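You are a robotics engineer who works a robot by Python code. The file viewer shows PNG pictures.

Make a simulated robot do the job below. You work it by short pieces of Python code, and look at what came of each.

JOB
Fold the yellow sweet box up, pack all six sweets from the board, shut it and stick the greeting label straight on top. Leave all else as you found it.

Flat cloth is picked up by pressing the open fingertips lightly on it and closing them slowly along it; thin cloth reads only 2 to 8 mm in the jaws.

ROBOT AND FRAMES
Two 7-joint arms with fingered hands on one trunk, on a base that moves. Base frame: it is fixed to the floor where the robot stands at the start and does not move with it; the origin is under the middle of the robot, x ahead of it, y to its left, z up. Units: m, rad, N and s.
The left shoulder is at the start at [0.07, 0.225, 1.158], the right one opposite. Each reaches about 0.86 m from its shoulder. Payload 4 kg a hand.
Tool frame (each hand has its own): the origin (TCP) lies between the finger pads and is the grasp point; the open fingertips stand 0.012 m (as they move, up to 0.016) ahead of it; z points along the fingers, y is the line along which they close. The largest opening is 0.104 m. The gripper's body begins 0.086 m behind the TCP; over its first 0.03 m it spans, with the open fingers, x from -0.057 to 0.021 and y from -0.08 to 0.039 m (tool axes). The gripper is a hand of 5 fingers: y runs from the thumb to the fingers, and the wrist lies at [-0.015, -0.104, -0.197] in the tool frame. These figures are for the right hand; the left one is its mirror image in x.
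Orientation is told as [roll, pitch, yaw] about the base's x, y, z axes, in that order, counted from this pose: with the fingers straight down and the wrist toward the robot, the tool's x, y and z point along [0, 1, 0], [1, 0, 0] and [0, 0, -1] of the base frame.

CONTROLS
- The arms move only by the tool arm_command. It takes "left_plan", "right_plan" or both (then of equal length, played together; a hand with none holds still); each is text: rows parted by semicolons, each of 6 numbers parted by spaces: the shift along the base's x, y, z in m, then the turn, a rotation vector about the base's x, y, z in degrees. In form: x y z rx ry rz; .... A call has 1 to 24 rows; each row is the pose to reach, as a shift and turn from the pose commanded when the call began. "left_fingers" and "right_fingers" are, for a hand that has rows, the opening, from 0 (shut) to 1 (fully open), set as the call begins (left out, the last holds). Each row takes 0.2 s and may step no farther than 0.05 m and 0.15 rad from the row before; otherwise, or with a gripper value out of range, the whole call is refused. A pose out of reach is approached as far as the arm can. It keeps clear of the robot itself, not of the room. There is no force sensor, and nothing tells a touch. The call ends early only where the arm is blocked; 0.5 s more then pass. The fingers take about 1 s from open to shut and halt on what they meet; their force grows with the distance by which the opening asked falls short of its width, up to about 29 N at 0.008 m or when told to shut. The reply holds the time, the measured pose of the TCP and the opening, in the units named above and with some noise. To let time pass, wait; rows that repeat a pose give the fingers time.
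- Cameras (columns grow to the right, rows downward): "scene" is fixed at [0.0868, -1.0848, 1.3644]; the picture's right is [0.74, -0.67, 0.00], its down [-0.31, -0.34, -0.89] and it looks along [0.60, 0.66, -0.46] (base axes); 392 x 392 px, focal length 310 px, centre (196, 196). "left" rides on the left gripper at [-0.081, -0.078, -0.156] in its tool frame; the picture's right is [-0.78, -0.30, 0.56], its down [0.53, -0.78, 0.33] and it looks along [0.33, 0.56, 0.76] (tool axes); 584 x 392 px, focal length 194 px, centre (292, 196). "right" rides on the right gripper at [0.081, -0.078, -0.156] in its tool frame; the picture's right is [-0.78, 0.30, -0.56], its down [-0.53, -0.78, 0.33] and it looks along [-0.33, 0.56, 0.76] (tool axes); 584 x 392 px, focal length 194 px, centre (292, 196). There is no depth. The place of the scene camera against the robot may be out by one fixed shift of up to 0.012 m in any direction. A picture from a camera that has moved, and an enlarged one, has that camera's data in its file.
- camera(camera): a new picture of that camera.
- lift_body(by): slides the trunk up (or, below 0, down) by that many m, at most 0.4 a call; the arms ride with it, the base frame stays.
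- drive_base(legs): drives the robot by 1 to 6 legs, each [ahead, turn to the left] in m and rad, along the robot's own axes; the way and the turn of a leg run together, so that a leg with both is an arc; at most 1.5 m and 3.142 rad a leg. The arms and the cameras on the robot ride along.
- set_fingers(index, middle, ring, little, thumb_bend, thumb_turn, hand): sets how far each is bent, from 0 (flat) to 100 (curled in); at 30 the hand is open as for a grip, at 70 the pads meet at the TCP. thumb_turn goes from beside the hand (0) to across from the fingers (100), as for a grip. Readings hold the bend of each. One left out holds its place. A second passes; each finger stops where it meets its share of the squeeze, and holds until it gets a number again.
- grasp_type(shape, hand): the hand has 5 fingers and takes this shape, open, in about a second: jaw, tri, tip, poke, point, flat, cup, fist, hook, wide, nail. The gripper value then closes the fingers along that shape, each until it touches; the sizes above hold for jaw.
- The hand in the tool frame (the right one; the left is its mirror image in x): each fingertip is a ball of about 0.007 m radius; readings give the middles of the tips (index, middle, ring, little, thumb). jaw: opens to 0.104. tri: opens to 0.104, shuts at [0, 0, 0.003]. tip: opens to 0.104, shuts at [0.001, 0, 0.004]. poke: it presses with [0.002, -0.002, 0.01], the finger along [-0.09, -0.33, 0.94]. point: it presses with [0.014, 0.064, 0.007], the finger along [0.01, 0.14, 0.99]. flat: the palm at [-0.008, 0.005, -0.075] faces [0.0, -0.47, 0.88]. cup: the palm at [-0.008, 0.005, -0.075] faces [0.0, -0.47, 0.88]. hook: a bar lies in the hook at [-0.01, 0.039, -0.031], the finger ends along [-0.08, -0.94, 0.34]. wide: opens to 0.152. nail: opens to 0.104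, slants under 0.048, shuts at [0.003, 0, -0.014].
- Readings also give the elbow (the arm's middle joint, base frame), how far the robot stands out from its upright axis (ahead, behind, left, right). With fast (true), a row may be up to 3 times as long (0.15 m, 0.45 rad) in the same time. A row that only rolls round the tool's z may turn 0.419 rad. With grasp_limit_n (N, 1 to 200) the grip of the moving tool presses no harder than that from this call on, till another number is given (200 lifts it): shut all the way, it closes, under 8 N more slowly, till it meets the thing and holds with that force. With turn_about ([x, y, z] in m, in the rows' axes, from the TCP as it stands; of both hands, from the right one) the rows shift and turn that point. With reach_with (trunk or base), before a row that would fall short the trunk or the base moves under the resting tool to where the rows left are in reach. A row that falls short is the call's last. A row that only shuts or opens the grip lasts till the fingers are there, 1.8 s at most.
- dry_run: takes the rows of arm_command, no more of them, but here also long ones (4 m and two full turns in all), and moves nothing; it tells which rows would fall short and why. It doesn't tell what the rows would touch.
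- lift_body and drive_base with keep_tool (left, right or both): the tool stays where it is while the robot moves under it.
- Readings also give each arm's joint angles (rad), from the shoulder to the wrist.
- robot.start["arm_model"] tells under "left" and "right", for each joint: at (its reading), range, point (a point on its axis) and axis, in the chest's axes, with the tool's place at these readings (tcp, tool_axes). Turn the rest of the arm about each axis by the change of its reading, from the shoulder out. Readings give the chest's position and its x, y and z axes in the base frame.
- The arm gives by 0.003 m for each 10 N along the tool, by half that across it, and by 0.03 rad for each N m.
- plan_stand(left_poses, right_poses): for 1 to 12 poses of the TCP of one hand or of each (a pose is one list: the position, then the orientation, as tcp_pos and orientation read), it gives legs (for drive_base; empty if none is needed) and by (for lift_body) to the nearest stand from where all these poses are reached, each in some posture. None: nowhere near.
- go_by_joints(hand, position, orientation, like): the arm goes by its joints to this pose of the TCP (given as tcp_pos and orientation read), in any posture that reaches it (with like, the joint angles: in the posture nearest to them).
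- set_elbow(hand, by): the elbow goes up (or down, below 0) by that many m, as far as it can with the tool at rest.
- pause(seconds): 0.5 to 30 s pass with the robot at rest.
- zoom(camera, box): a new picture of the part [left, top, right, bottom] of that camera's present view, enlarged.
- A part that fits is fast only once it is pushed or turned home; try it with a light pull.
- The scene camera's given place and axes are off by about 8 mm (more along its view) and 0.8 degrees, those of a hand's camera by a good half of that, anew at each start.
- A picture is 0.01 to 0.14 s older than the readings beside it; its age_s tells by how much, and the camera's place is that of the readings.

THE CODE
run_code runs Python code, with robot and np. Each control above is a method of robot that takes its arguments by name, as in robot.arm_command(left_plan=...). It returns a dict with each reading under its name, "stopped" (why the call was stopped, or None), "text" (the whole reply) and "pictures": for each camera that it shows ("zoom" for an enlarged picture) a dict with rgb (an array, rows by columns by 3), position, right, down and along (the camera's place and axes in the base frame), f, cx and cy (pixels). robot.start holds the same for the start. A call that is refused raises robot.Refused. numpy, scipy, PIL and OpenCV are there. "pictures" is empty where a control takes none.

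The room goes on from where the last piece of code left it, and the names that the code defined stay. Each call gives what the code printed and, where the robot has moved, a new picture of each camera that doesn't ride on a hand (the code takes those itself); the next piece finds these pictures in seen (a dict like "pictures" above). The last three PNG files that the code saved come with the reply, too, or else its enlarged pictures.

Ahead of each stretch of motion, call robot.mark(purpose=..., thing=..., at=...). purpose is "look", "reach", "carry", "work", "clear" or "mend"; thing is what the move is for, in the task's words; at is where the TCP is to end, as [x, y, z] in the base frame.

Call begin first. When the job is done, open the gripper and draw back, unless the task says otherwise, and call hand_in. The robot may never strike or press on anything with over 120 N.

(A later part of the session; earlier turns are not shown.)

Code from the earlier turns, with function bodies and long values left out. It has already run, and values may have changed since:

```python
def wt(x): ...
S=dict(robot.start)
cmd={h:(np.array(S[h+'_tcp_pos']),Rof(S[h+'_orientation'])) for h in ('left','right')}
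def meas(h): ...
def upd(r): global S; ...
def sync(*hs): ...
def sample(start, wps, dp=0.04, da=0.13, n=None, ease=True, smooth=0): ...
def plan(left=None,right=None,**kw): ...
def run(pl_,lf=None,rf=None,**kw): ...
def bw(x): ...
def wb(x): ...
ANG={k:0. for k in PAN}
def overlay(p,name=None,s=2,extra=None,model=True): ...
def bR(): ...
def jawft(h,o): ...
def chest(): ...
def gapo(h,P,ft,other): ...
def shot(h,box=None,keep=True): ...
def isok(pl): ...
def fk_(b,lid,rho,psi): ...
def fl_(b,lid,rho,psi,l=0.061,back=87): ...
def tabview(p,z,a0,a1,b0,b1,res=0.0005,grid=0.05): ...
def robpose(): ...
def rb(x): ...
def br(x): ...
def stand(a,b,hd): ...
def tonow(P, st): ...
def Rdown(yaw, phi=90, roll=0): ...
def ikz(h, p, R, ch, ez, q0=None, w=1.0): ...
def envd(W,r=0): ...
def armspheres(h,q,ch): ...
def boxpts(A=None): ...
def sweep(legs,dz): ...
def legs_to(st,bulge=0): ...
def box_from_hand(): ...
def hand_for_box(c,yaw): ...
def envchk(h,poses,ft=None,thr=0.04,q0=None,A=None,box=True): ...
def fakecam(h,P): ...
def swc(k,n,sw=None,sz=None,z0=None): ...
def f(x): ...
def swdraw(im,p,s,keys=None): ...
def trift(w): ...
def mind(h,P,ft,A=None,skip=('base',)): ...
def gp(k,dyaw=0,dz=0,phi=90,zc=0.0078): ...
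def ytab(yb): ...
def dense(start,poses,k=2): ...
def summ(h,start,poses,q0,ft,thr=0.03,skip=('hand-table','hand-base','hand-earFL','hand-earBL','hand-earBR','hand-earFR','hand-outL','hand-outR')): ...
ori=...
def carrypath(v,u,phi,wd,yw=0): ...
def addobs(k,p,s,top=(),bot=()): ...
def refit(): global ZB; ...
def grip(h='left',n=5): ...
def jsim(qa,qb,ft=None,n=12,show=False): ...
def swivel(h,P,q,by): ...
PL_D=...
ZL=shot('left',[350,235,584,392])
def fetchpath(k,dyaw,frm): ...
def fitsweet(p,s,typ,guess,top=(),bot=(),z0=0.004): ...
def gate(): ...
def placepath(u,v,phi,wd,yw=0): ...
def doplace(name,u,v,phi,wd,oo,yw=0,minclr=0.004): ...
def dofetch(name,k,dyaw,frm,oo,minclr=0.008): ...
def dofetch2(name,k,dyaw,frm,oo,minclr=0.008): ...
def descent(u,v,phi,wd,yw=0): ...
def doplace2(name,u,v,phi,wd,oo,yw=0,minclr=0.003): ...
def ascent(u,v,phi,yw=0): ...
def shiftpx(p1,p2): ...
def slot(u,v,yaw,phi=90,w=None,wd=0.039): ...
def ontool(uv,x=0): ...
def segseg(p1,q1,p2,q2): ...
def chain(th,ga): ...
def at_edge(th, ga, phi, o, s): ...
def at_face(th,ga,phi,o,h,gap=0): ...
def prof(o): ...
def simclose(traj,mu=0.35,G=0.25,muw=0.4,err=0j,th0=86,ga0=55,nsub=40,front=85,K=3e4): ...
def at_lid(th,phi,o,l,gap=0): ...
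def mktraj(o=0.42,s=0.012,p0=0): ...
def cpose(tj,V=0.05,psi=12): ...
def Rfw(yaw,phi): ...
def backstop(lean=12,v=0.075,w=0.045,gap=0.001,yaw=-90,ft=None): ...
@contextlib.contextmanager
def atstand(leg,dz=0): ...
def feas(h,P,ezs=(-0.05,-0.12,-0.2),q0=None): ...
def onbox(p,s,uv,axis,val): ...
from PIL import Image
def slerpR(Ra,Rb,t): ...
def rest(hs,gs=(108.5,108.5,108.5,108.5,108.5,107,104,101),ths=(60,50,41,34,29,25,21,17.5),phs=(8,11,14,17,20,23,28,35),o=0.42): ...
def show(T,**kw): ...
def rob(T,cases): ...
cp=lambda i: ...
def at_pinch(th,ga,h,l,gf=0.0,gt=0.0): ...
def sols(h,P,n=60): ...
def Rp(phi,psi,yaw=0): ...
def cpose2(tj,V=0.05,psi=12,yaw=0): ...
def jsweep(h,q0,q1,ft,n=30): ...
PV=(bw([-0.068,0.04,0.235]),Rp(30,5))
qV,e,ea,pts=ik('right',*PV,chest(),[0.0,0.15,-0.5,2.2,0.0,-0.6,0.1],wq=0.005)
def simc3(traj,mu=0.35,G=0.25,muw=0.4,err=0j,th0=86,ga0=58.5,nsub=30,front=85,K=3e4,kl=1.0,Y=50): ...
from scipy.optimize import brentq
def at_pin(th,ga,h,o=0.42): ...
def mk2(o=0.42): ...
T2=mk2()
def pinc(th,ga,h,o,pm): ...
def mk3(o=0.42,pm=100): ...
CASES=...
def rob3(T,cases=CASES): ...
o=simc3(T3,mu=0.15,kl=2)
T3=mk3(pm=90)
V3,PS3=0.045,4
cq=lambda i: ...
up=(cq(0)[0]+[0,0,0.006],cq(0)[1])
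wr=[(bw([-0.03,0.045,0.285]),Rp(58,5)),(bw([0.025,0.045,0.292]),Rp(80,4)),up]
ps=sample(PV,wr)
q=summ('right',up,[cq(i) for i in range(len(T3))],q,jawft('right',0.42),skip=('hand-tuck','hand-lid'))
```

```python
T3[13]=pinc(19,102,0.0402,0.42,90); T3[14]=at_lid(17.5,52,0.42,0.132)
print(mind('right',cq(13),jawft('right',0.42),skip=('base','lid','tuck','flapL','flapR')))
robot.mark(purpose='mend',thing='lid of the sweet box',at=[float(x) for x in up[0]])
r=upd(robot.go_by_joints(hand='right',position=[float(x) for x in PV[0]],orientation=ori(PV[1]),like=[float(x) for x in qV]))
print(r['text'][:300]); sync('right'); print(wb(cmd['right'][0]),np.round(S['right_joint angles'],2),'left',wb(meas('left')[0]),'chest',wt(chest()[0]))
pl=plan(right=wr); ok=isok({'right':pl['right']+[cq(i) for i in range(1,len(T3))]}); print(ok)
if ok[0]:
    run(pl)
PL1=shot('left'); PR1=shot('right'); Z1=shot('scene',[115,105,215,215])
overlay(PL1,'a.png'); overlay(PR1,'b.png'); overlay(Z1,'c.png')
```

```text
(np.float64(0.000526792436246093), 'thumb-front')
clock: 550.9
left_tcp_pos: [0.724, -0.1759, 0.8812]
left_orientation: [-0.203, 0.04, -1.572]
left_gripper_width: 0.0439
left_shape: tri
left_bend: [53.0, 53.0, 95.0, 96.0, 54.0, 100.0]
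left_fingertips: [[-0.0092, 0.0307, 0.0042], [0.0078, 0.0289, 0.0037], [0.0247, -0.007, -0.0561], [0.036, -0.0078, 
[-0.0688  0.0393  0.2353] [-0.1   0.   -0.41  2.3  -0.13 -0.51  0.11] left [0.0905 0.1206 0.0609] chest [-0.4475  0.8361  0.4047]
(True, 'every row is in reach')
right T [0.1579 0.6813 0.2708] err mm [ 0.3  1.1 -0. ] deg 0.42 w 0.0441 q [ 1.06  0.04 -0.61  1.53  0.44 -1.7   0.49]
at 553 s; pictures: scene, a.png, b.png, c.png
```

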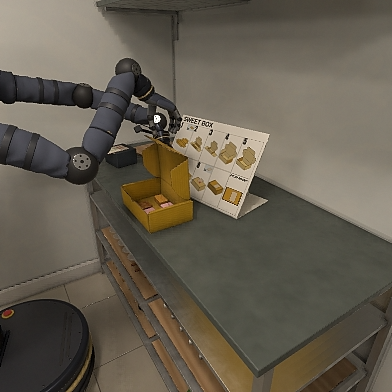

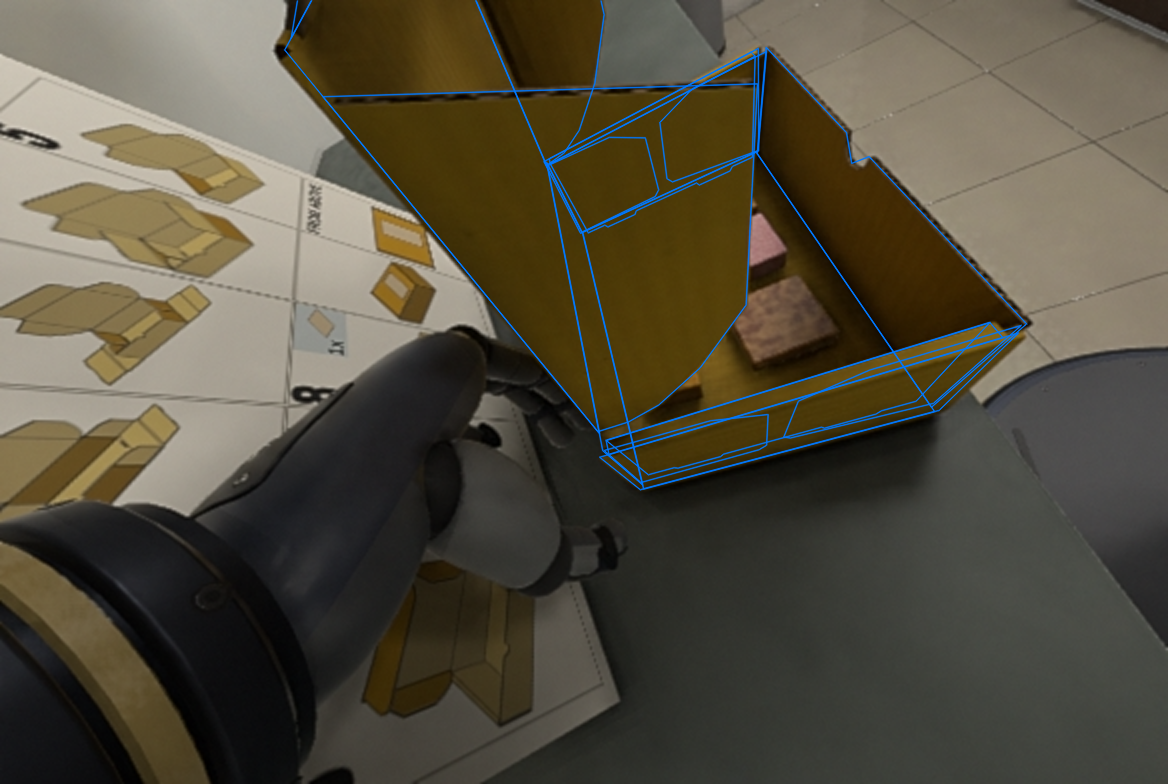

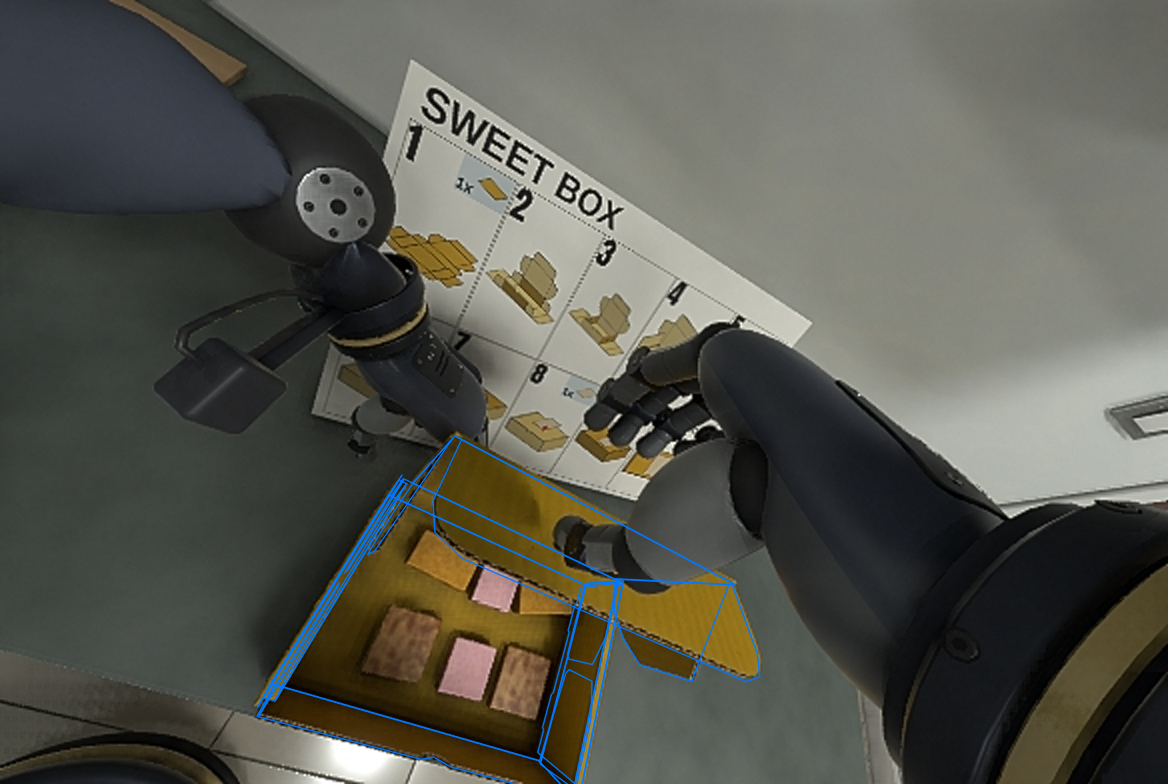

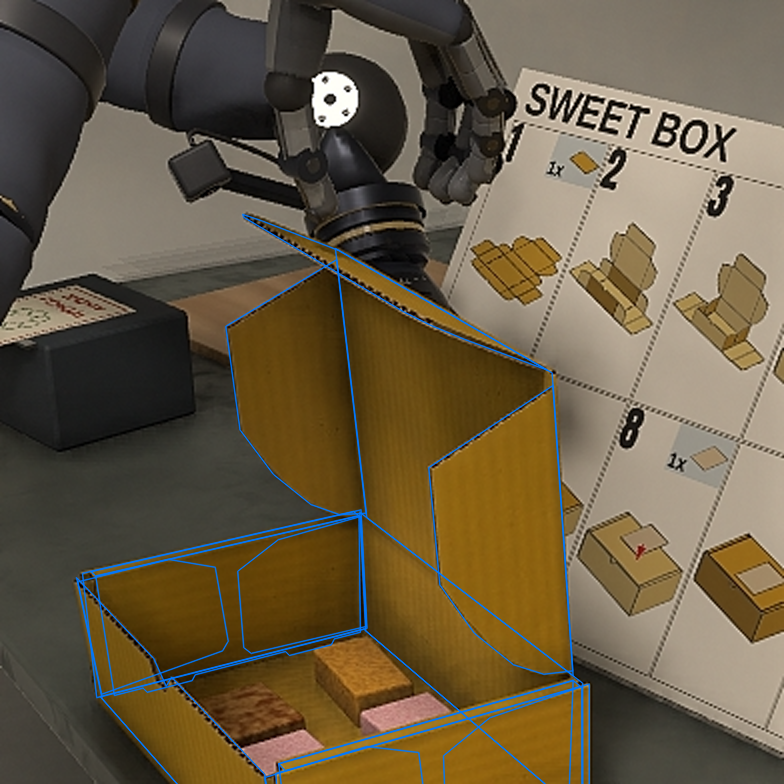

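```python
ps=[cq(0),cq(1)]+dense(cq(1),[cq(i) for i in range(2,7)],2)
ps=dense(cmd['right'],[cq(1)],2)+dense(cq(1),[cq(i) for i in range(2,7)],2)
pl={'right':ps}; ok=isok(pl); print(ok)
if ok[0]:
    robot.mark(purpose='work',thing='lid of the sweet box',at=[float(x) for x in ps[-1][0]])
    run(pl)
    PL1=shot('left'); PR1=shot('right'); Z1=shot('scene',[115,130,210,240])
    ANG['lid']=34; ANG['tuck']=88
    overlay(PL1,'a.png'); overlay(PR1,'b.png'); overlay(Z1,'c.png'); print(np.round(np.array(S['right_fingertips']),4))
```

```text
(True, 'every row is in reach')
right T [0.0705 0.6813 0.1877] err mm [-0.7  1.3 -0.2] deg 0.25 w 0.0451 q [ 0.78  0.36 -0.87  2.05  0.3  -1.48  0.8 ]
[[ 0.006   0.0289  0.005 ]
 [-0.0111  0.0292  0.0046]
 [-0.0273  0.0286  0.0002]
 [-0.0418  0.0308 -0.0116]
 [ 0.0005 -0.0306  0.0028]]
at 556 s; pictures: scene, a.png, b.png, c.png
```

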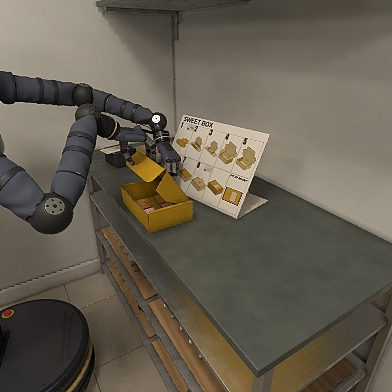

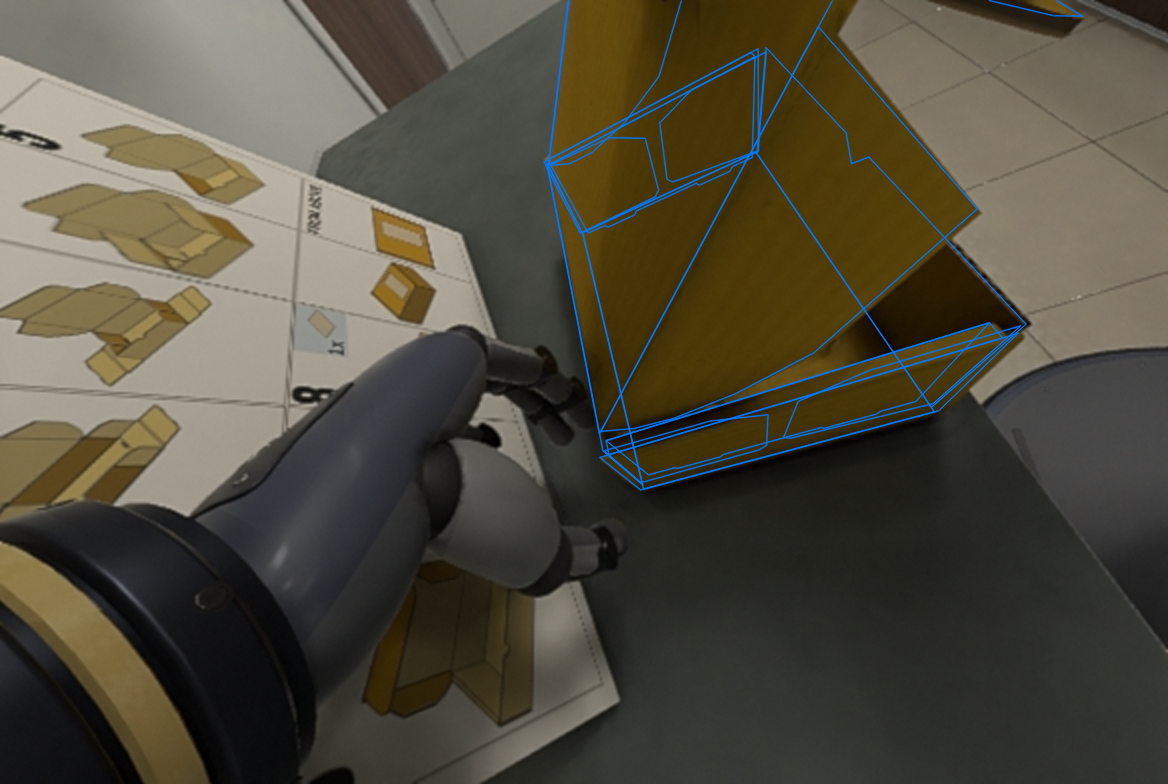

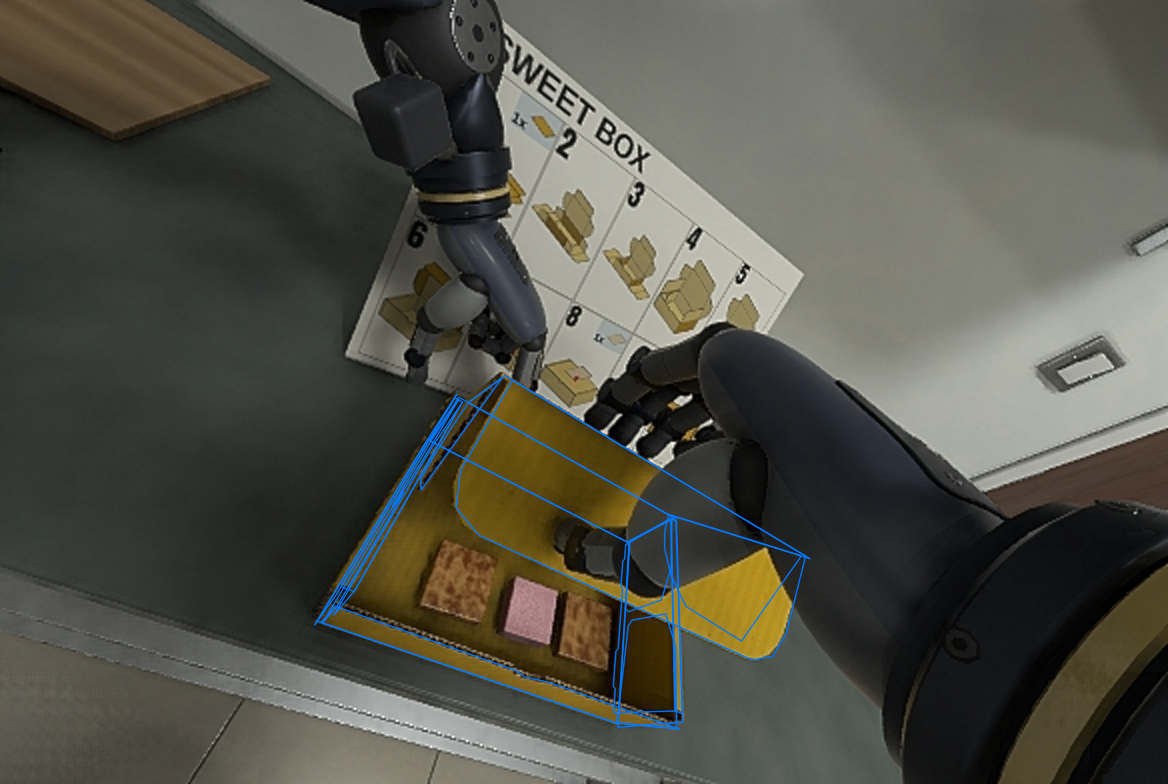

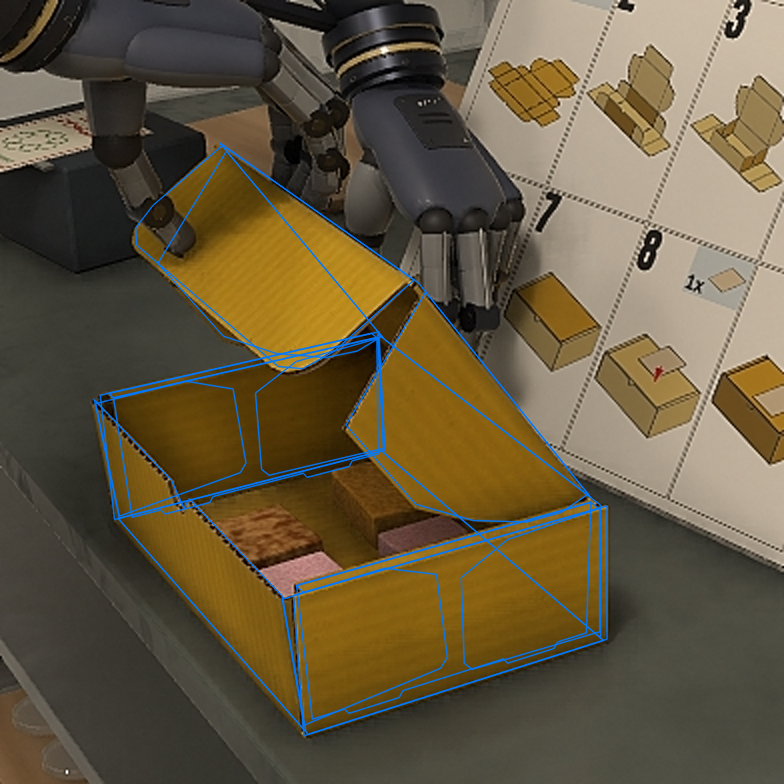

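```python
Zl=shot('left',[290,140,450,247]); Zr=shot('right',[170,175,275,265])
Image.fromarray(np.clip(Zl['rgb'].astype(float)*1.8,0,255).astype(np.uint8)).save('a.png')
Image.fromarray(np.clip(Zr['rgb'].astype(float)*1.8,0,255).astype(np.uint8)).save('b.png')
```

```text
at 556 s; pictures: a.png, b.png
```

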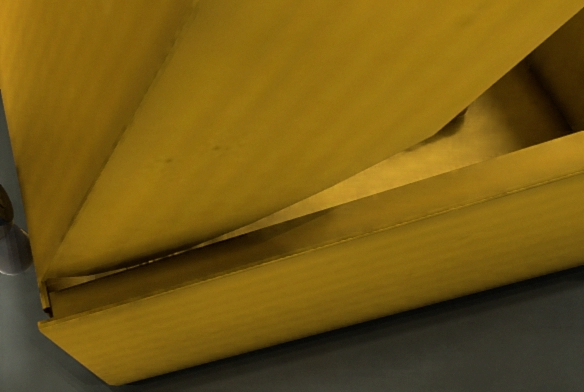

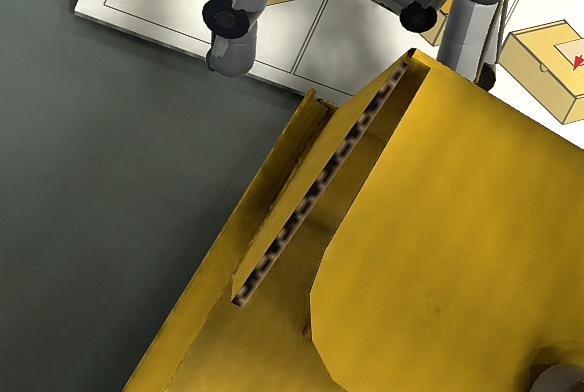

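```python
ps=dense(cmd['right'],[cq(7),cq(8)],2)
pl={'right':ps}; ok=isok(pl); print(ok)
if ok[0]:
    robot.mark(purpose='work',thing='lid of the sweet box',at=[float(x) for x in ps[-1][0]])
    run(pl)
    Zl=shot('left',[280,90,540,265]); PR1=shot('right'); Z1=shot('scene',[115,140,205,240])
    ANG['lid']=48; ANG['tuck']=101
    Image.fromarray(np.clip(Zl['rgb'].astype(float)*1.6,0,255).astype(np.uint8)).resize((1168,784),Image.LANCZOS).save('a.png'); overlay(PR1,'b.png'); overlay(Z1,'c.png'); print(np.round(np.array(S['right_fingertips']),4))
```

```text
(True, 'every row is in reach')
right T [0.0547 0.68   0.1551] err mm [0.2 0.  2.2] deg 0.19 w 0.0433 q [ 0.58  0.47 -0.94  2.15 -0.03 -1.23  0.92]
[[ 0.006   0.0289  0.005 ]
 [-0.0109  0.0283  0.0048]
 [-0.0273  0.0286  0.0002]
 [-0.0418  0.0308 -0.0116]
 [-0.0009 -0.0301  0.0029]]
at 557 s; pictures: scene, a.png, b.png, c.png
```

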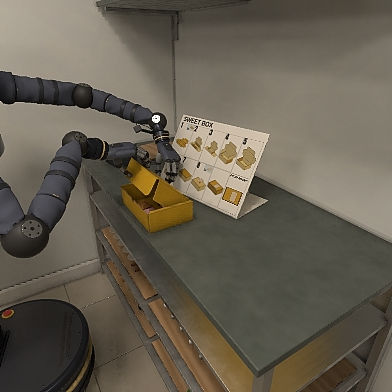

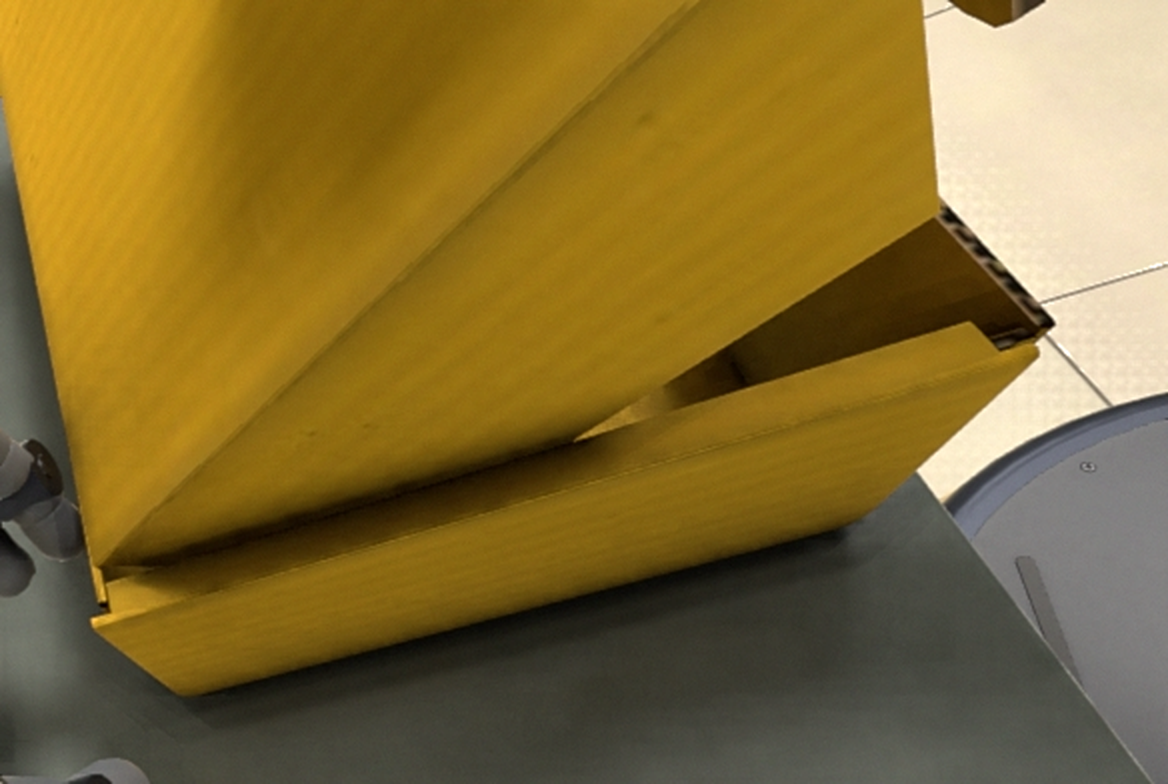

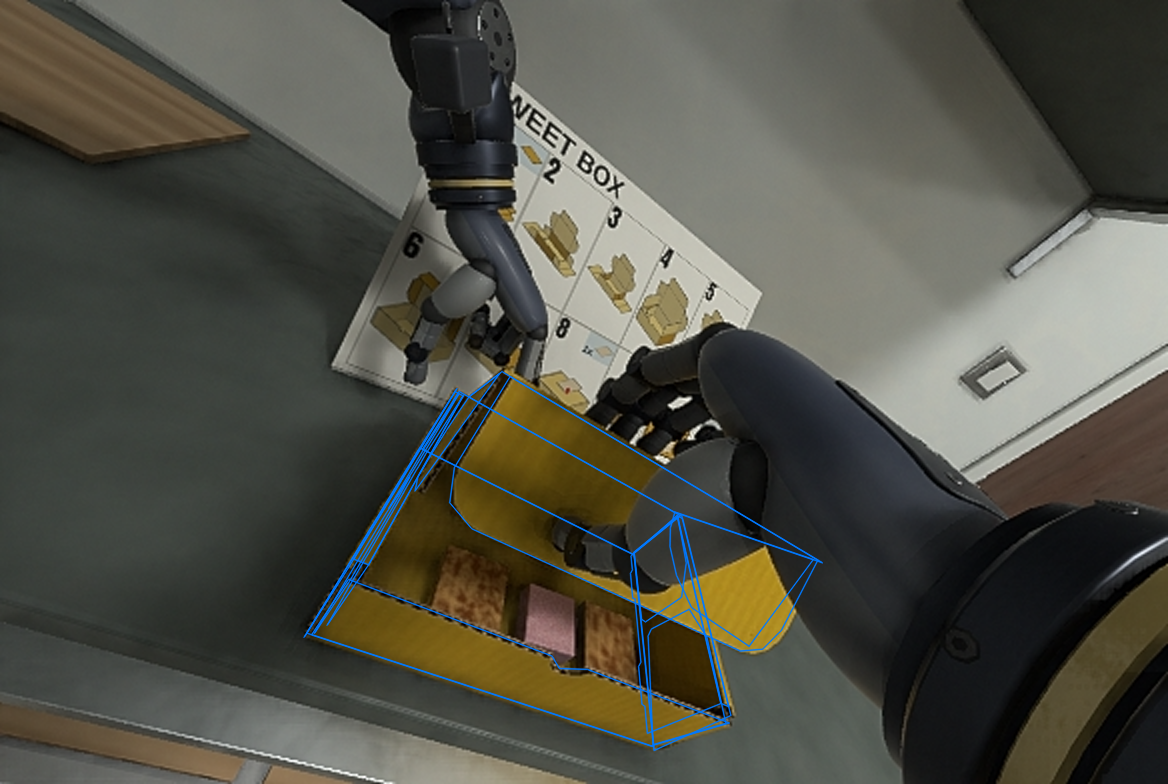

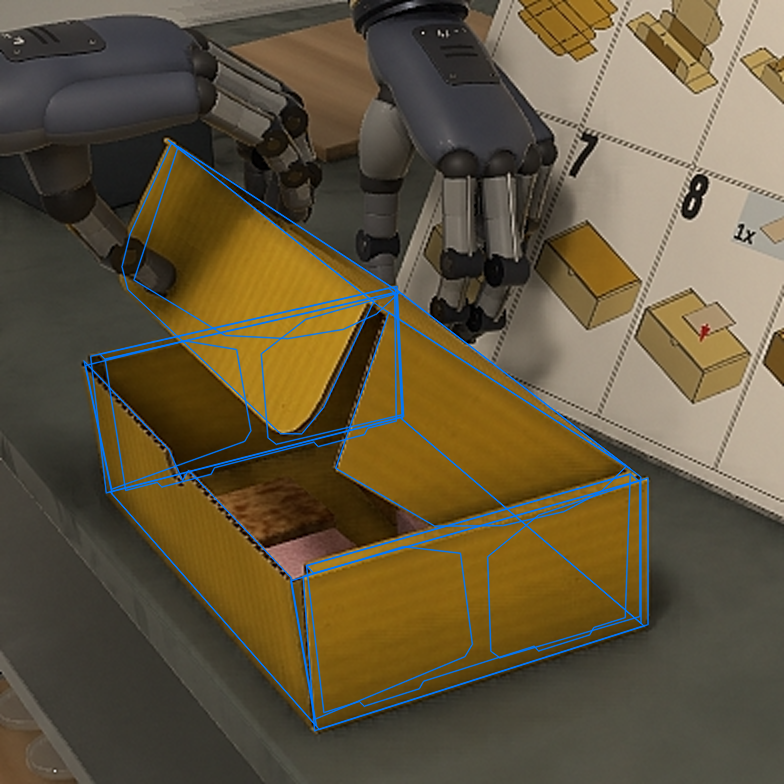

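```python
ps=dense(cmd['right'],[cq(9),cq(10)],2)+[cq(11),cq(12),cq(13)]
pl={'right':ps}; ok=isok(pl); print(ok)
if ok[0]:
    robot.mark(purpose='work',thing='tuck flap of the sweet box',at=[float(x) for x in ps[-1][0]])
    run(pl)
    PL1=shot('left'); PR1=shot('right'); Z1=shot('scene',[115,150,205,240])
    ANG['lid']=71; ANG['tuck']=101
    overlay(PL1,'a.png'); overlay(PR1,'b.png',model=False); overlay(Z1,'c.png',model=False); print(np.round(np.array(S['right_fingertips']),4))
```

```text
(True, 'every row is in reach')
right T [0.036  0.6802 0.1032] err mm [-0.8  0.2  1.1] deg 0.3 w 0.0445 q [ 0.3   0.51 -0.96  2.1  -0.52 -0.89  1.12]
[[ 0.0057  0.0299  0.0045]
 [-0.0112  0.0296  0.0038]
 [-0.0273  0.0286  0.0002]
 [-0.0418  0.0308 -0.0116]
 [-0.0009 -0.0301  0.0029]]
at 559 s; pictures: scene, a.png, b.png, c.png
```

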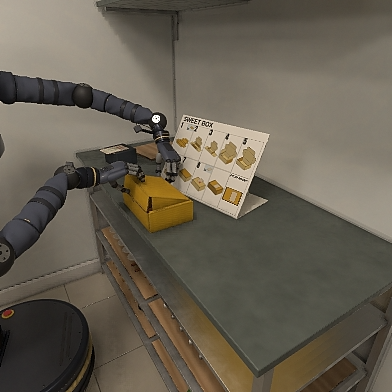

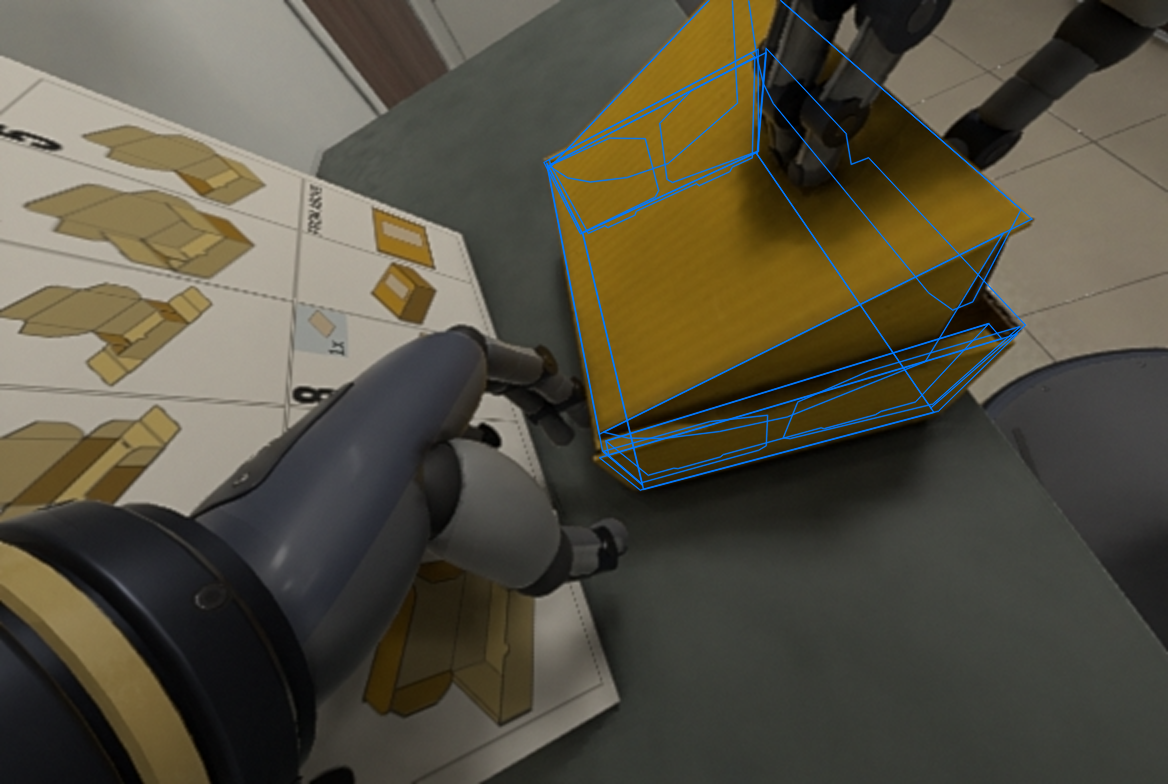

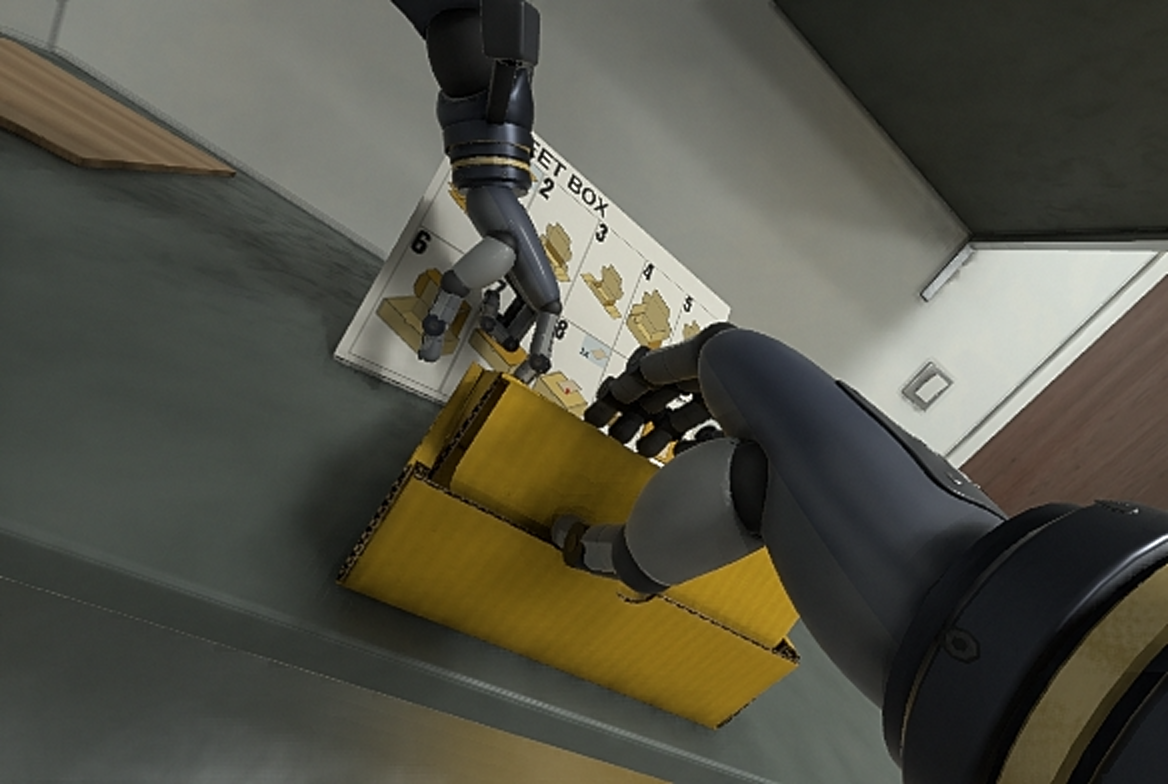

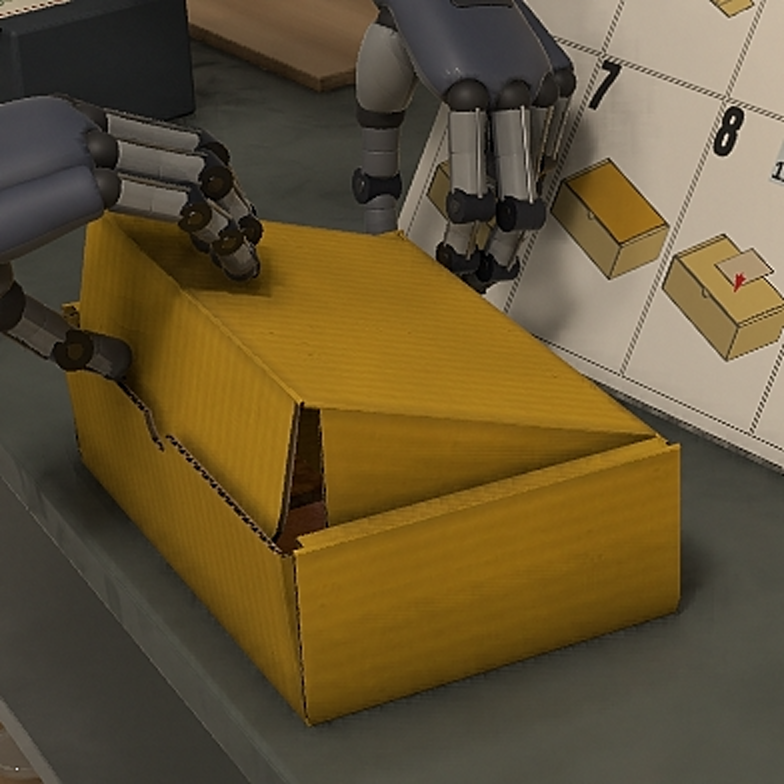

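```python
ps=[cq(i) for i in range(14,20)]
ps=ps[:2]+dense(ps[1],ps[2:],2)
pl={'right':ps}; ok=isok(pl); print(ok)
if ok[0]:
    robot.mark(purpose='work',thing='lid of the sweet box',at=[float(x) for x in ps[-1][0]])
    run(pl)
    PL1=shot('left'); PR1=shot('right'); Z1=shot('scene',[115,150,205,240])
    ANG['lid']=91; ANG['tuck']=88
    overlay(PL1,'a.png',model=False); overlay(PR1,'b.png',model=False); overlay(Z1,'c.png',model=False); print(np.round(np.array(S['right_fingertips']),4))
```

```text
(True, 'every row is in reach')
right T [0.0125 0.6821 0.0654] err mm [0.1 2.2 1.1] deg 0.47 w 0.0432 q [ 0.27  0.54 -0.99  2.1  -0.46 -0.93  1.11]
[[ 0.0054  0.0294  0.0038]
 [-0.0104  0.0277  0.003 ]
 [-0.0273  0.0286  0.0002]
 [-0.0418  0.0308 -0.0116]
 [-0.0011 -0.0294  0.0024]]
at 562 s; pictures: scene, a.png, b.png, c.png
```

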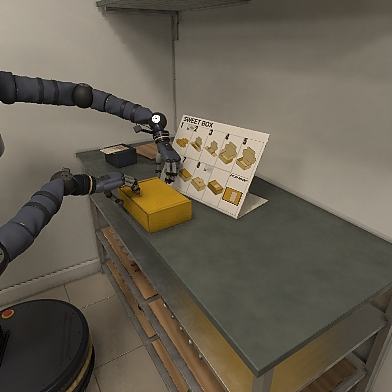

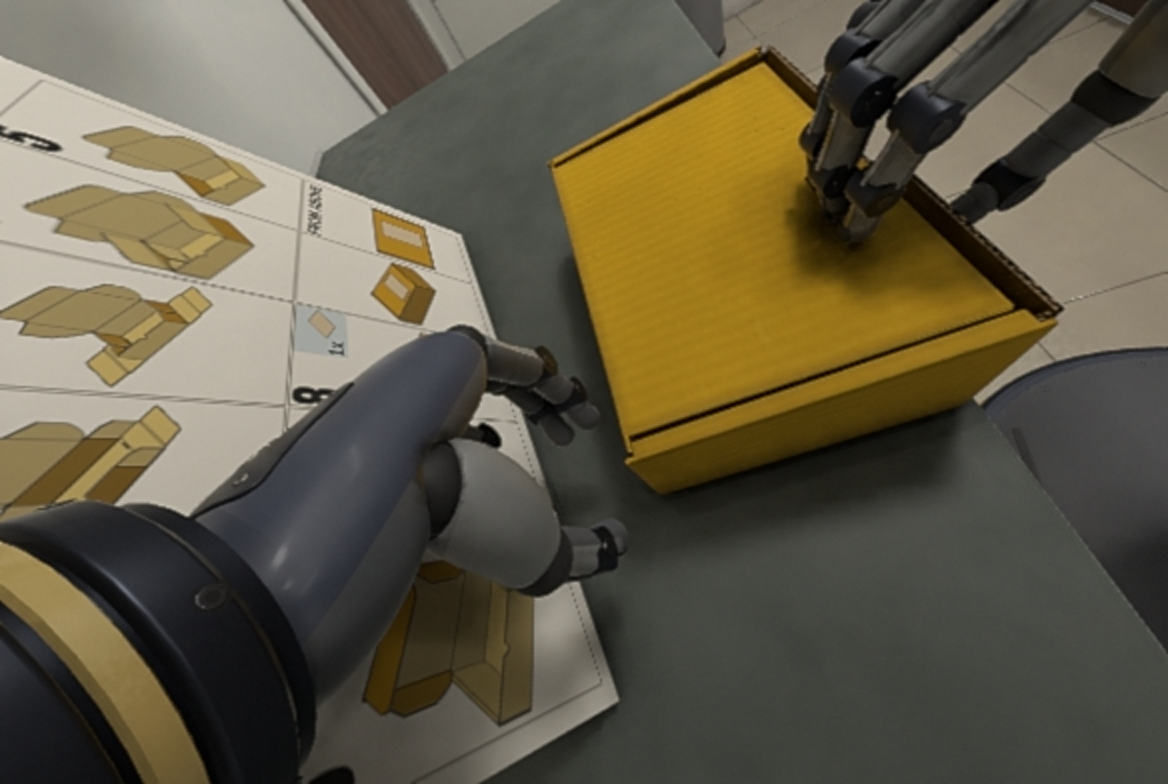

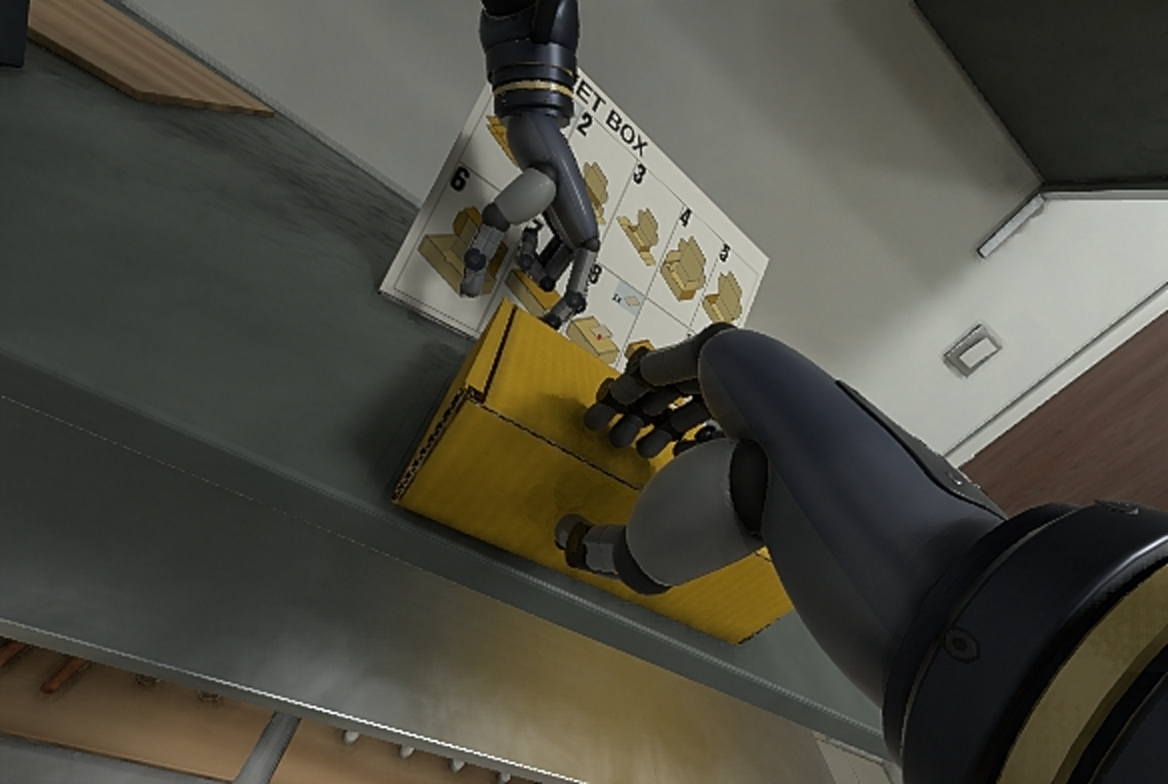

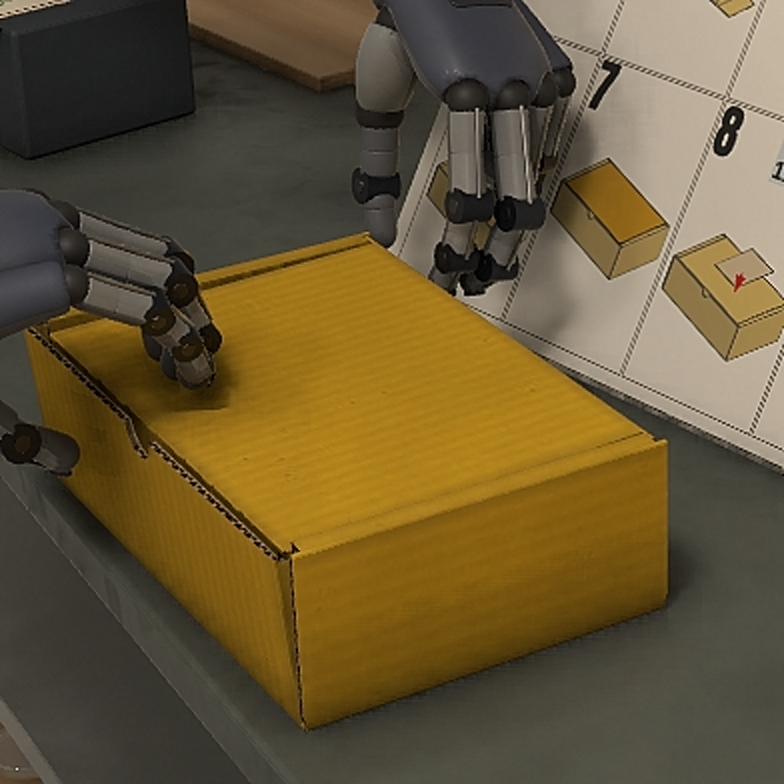

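```python
Zd=shot('scene',[96,130,146,180]); overlay(Zd,'a.png',model=False)
Zc=shot('left',[175,92,235,172]); 
im=np.clip(Zc['rgb'].astype(float)*1.3,0,255).astype(np.uint8); Image.fromarray(im).resize((im.shape[1]*2,im.shape[0]*2),Image.LANCZOS).save('b.png')
a=np.asarray(PL_D['rgb']); b=np.asarray(ZL['rgb']); print(a.shape,b.shape, wt(np.array(PL_D['position'])), wt(np.array(ZL['position'])))
H=max(a.shape[0],b.shape[0]); pad=lambda x:np.pad(x,((0,H-x.shape[0]),(0,0),(0,0)))
Image.fromarray(np.concatenate([pad(a),pad(b)],1).astype(np.uint8)).save('c.png')
for n_,c in dict(BL=(0.679,0.269),BR=(0.681,0.193),TL=(0.797,0.271),TR=(0.796,0.196)).items(): print(n_,wt([c[0],c[1],0.892]))
```

```text
(392, 584, 3) (392, 584, 3) [0.1859 1.1705 0.2797] [0.1859 1.1705 0.2797]
BL [0.0648 1.1865 0.0717]
BR [0.0799 1.112  0.0717]
TL [0.1806 1.2089 0.0717]
TR [0.1926 1.1348 0.0717]
at 562 s; pictures: a.png, b.png, c.png
```

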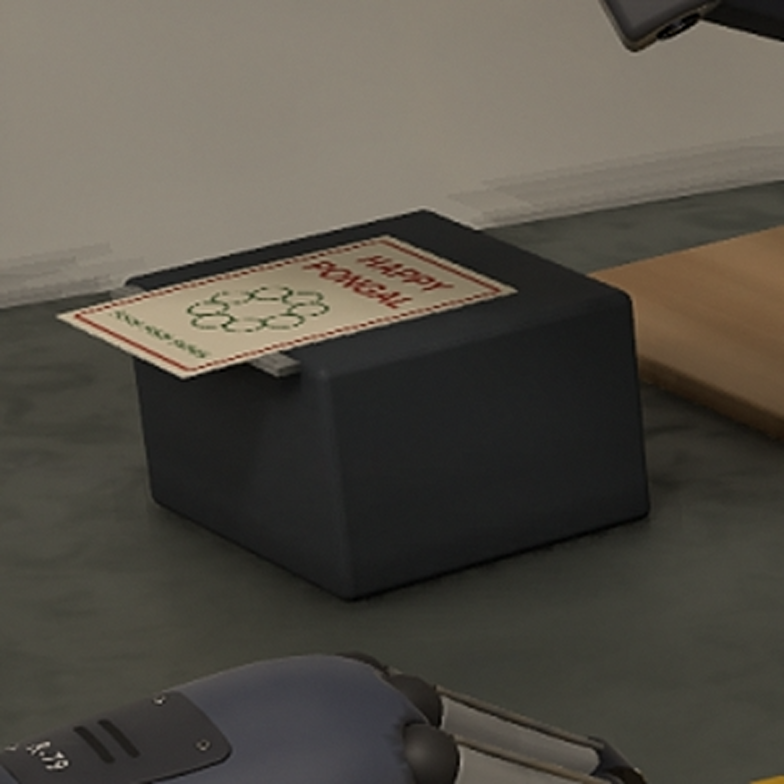

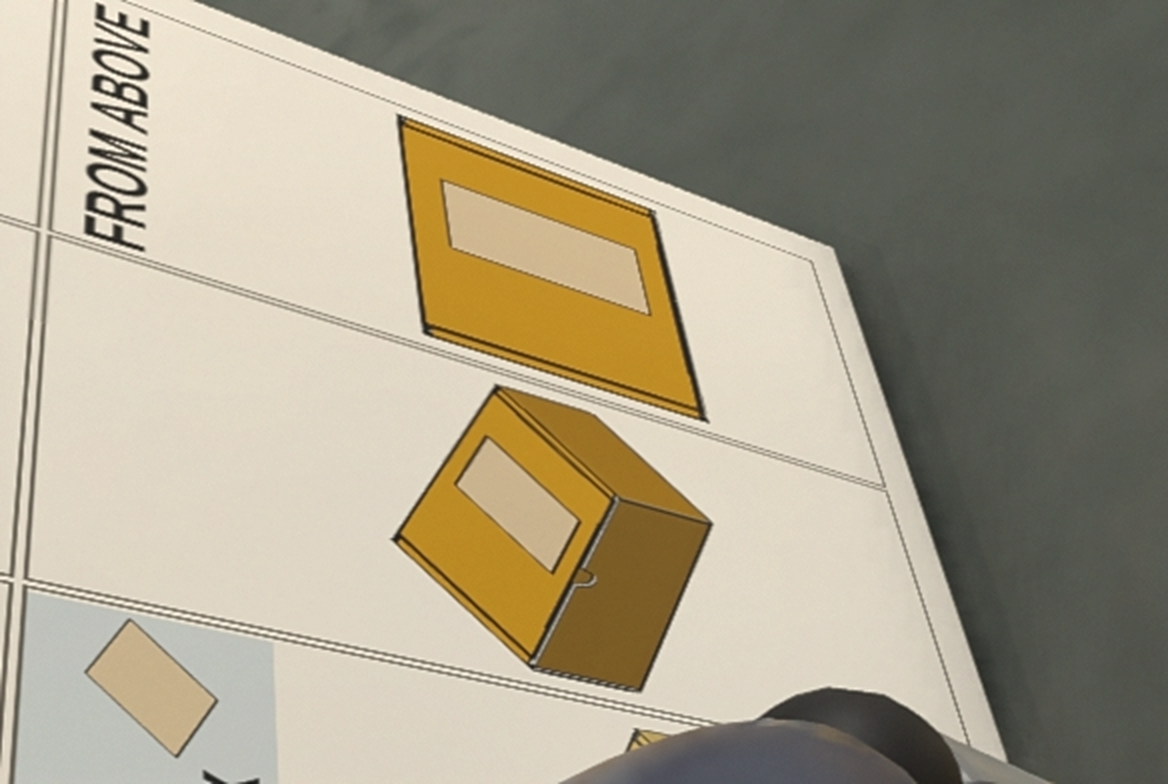

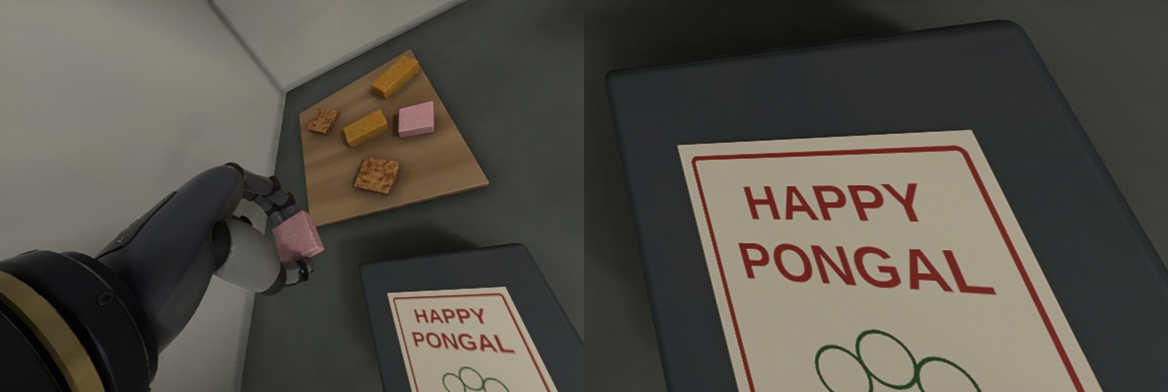

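```python
P=cmd['right']; ps=[(P[0]+bR()@[0,0,0.004],P[1]),(P[0]+bR()@[0,0,0.010],P[1]),(P[0]+bR()@[0,0,0.018],P[1])]
robot.mark(purpose='clear',thing='lid of the sweet box',at=[float(x) for x in ps[-1][0]])
run({'right':ps})
PL1=shot('left'); PR1=shot('right'); Z1=shot('scene',[115,150,205,240])
overlay(PL1,'a.png',model=False); overlay(PR1,'b.png',model=False); overlay(Z1,'c.png',model=False)
```

```text
right T [0.0127 0.6792 0.0824] err mm [ 0.3 -0.7  0.1] deg 0.32 w 0.0433 q [ 0.3   0.54 -0.99  2.14 -0.41 -0.97  1.07]
at 563 s; pictures: scene, a.png, b.png, c.png
```

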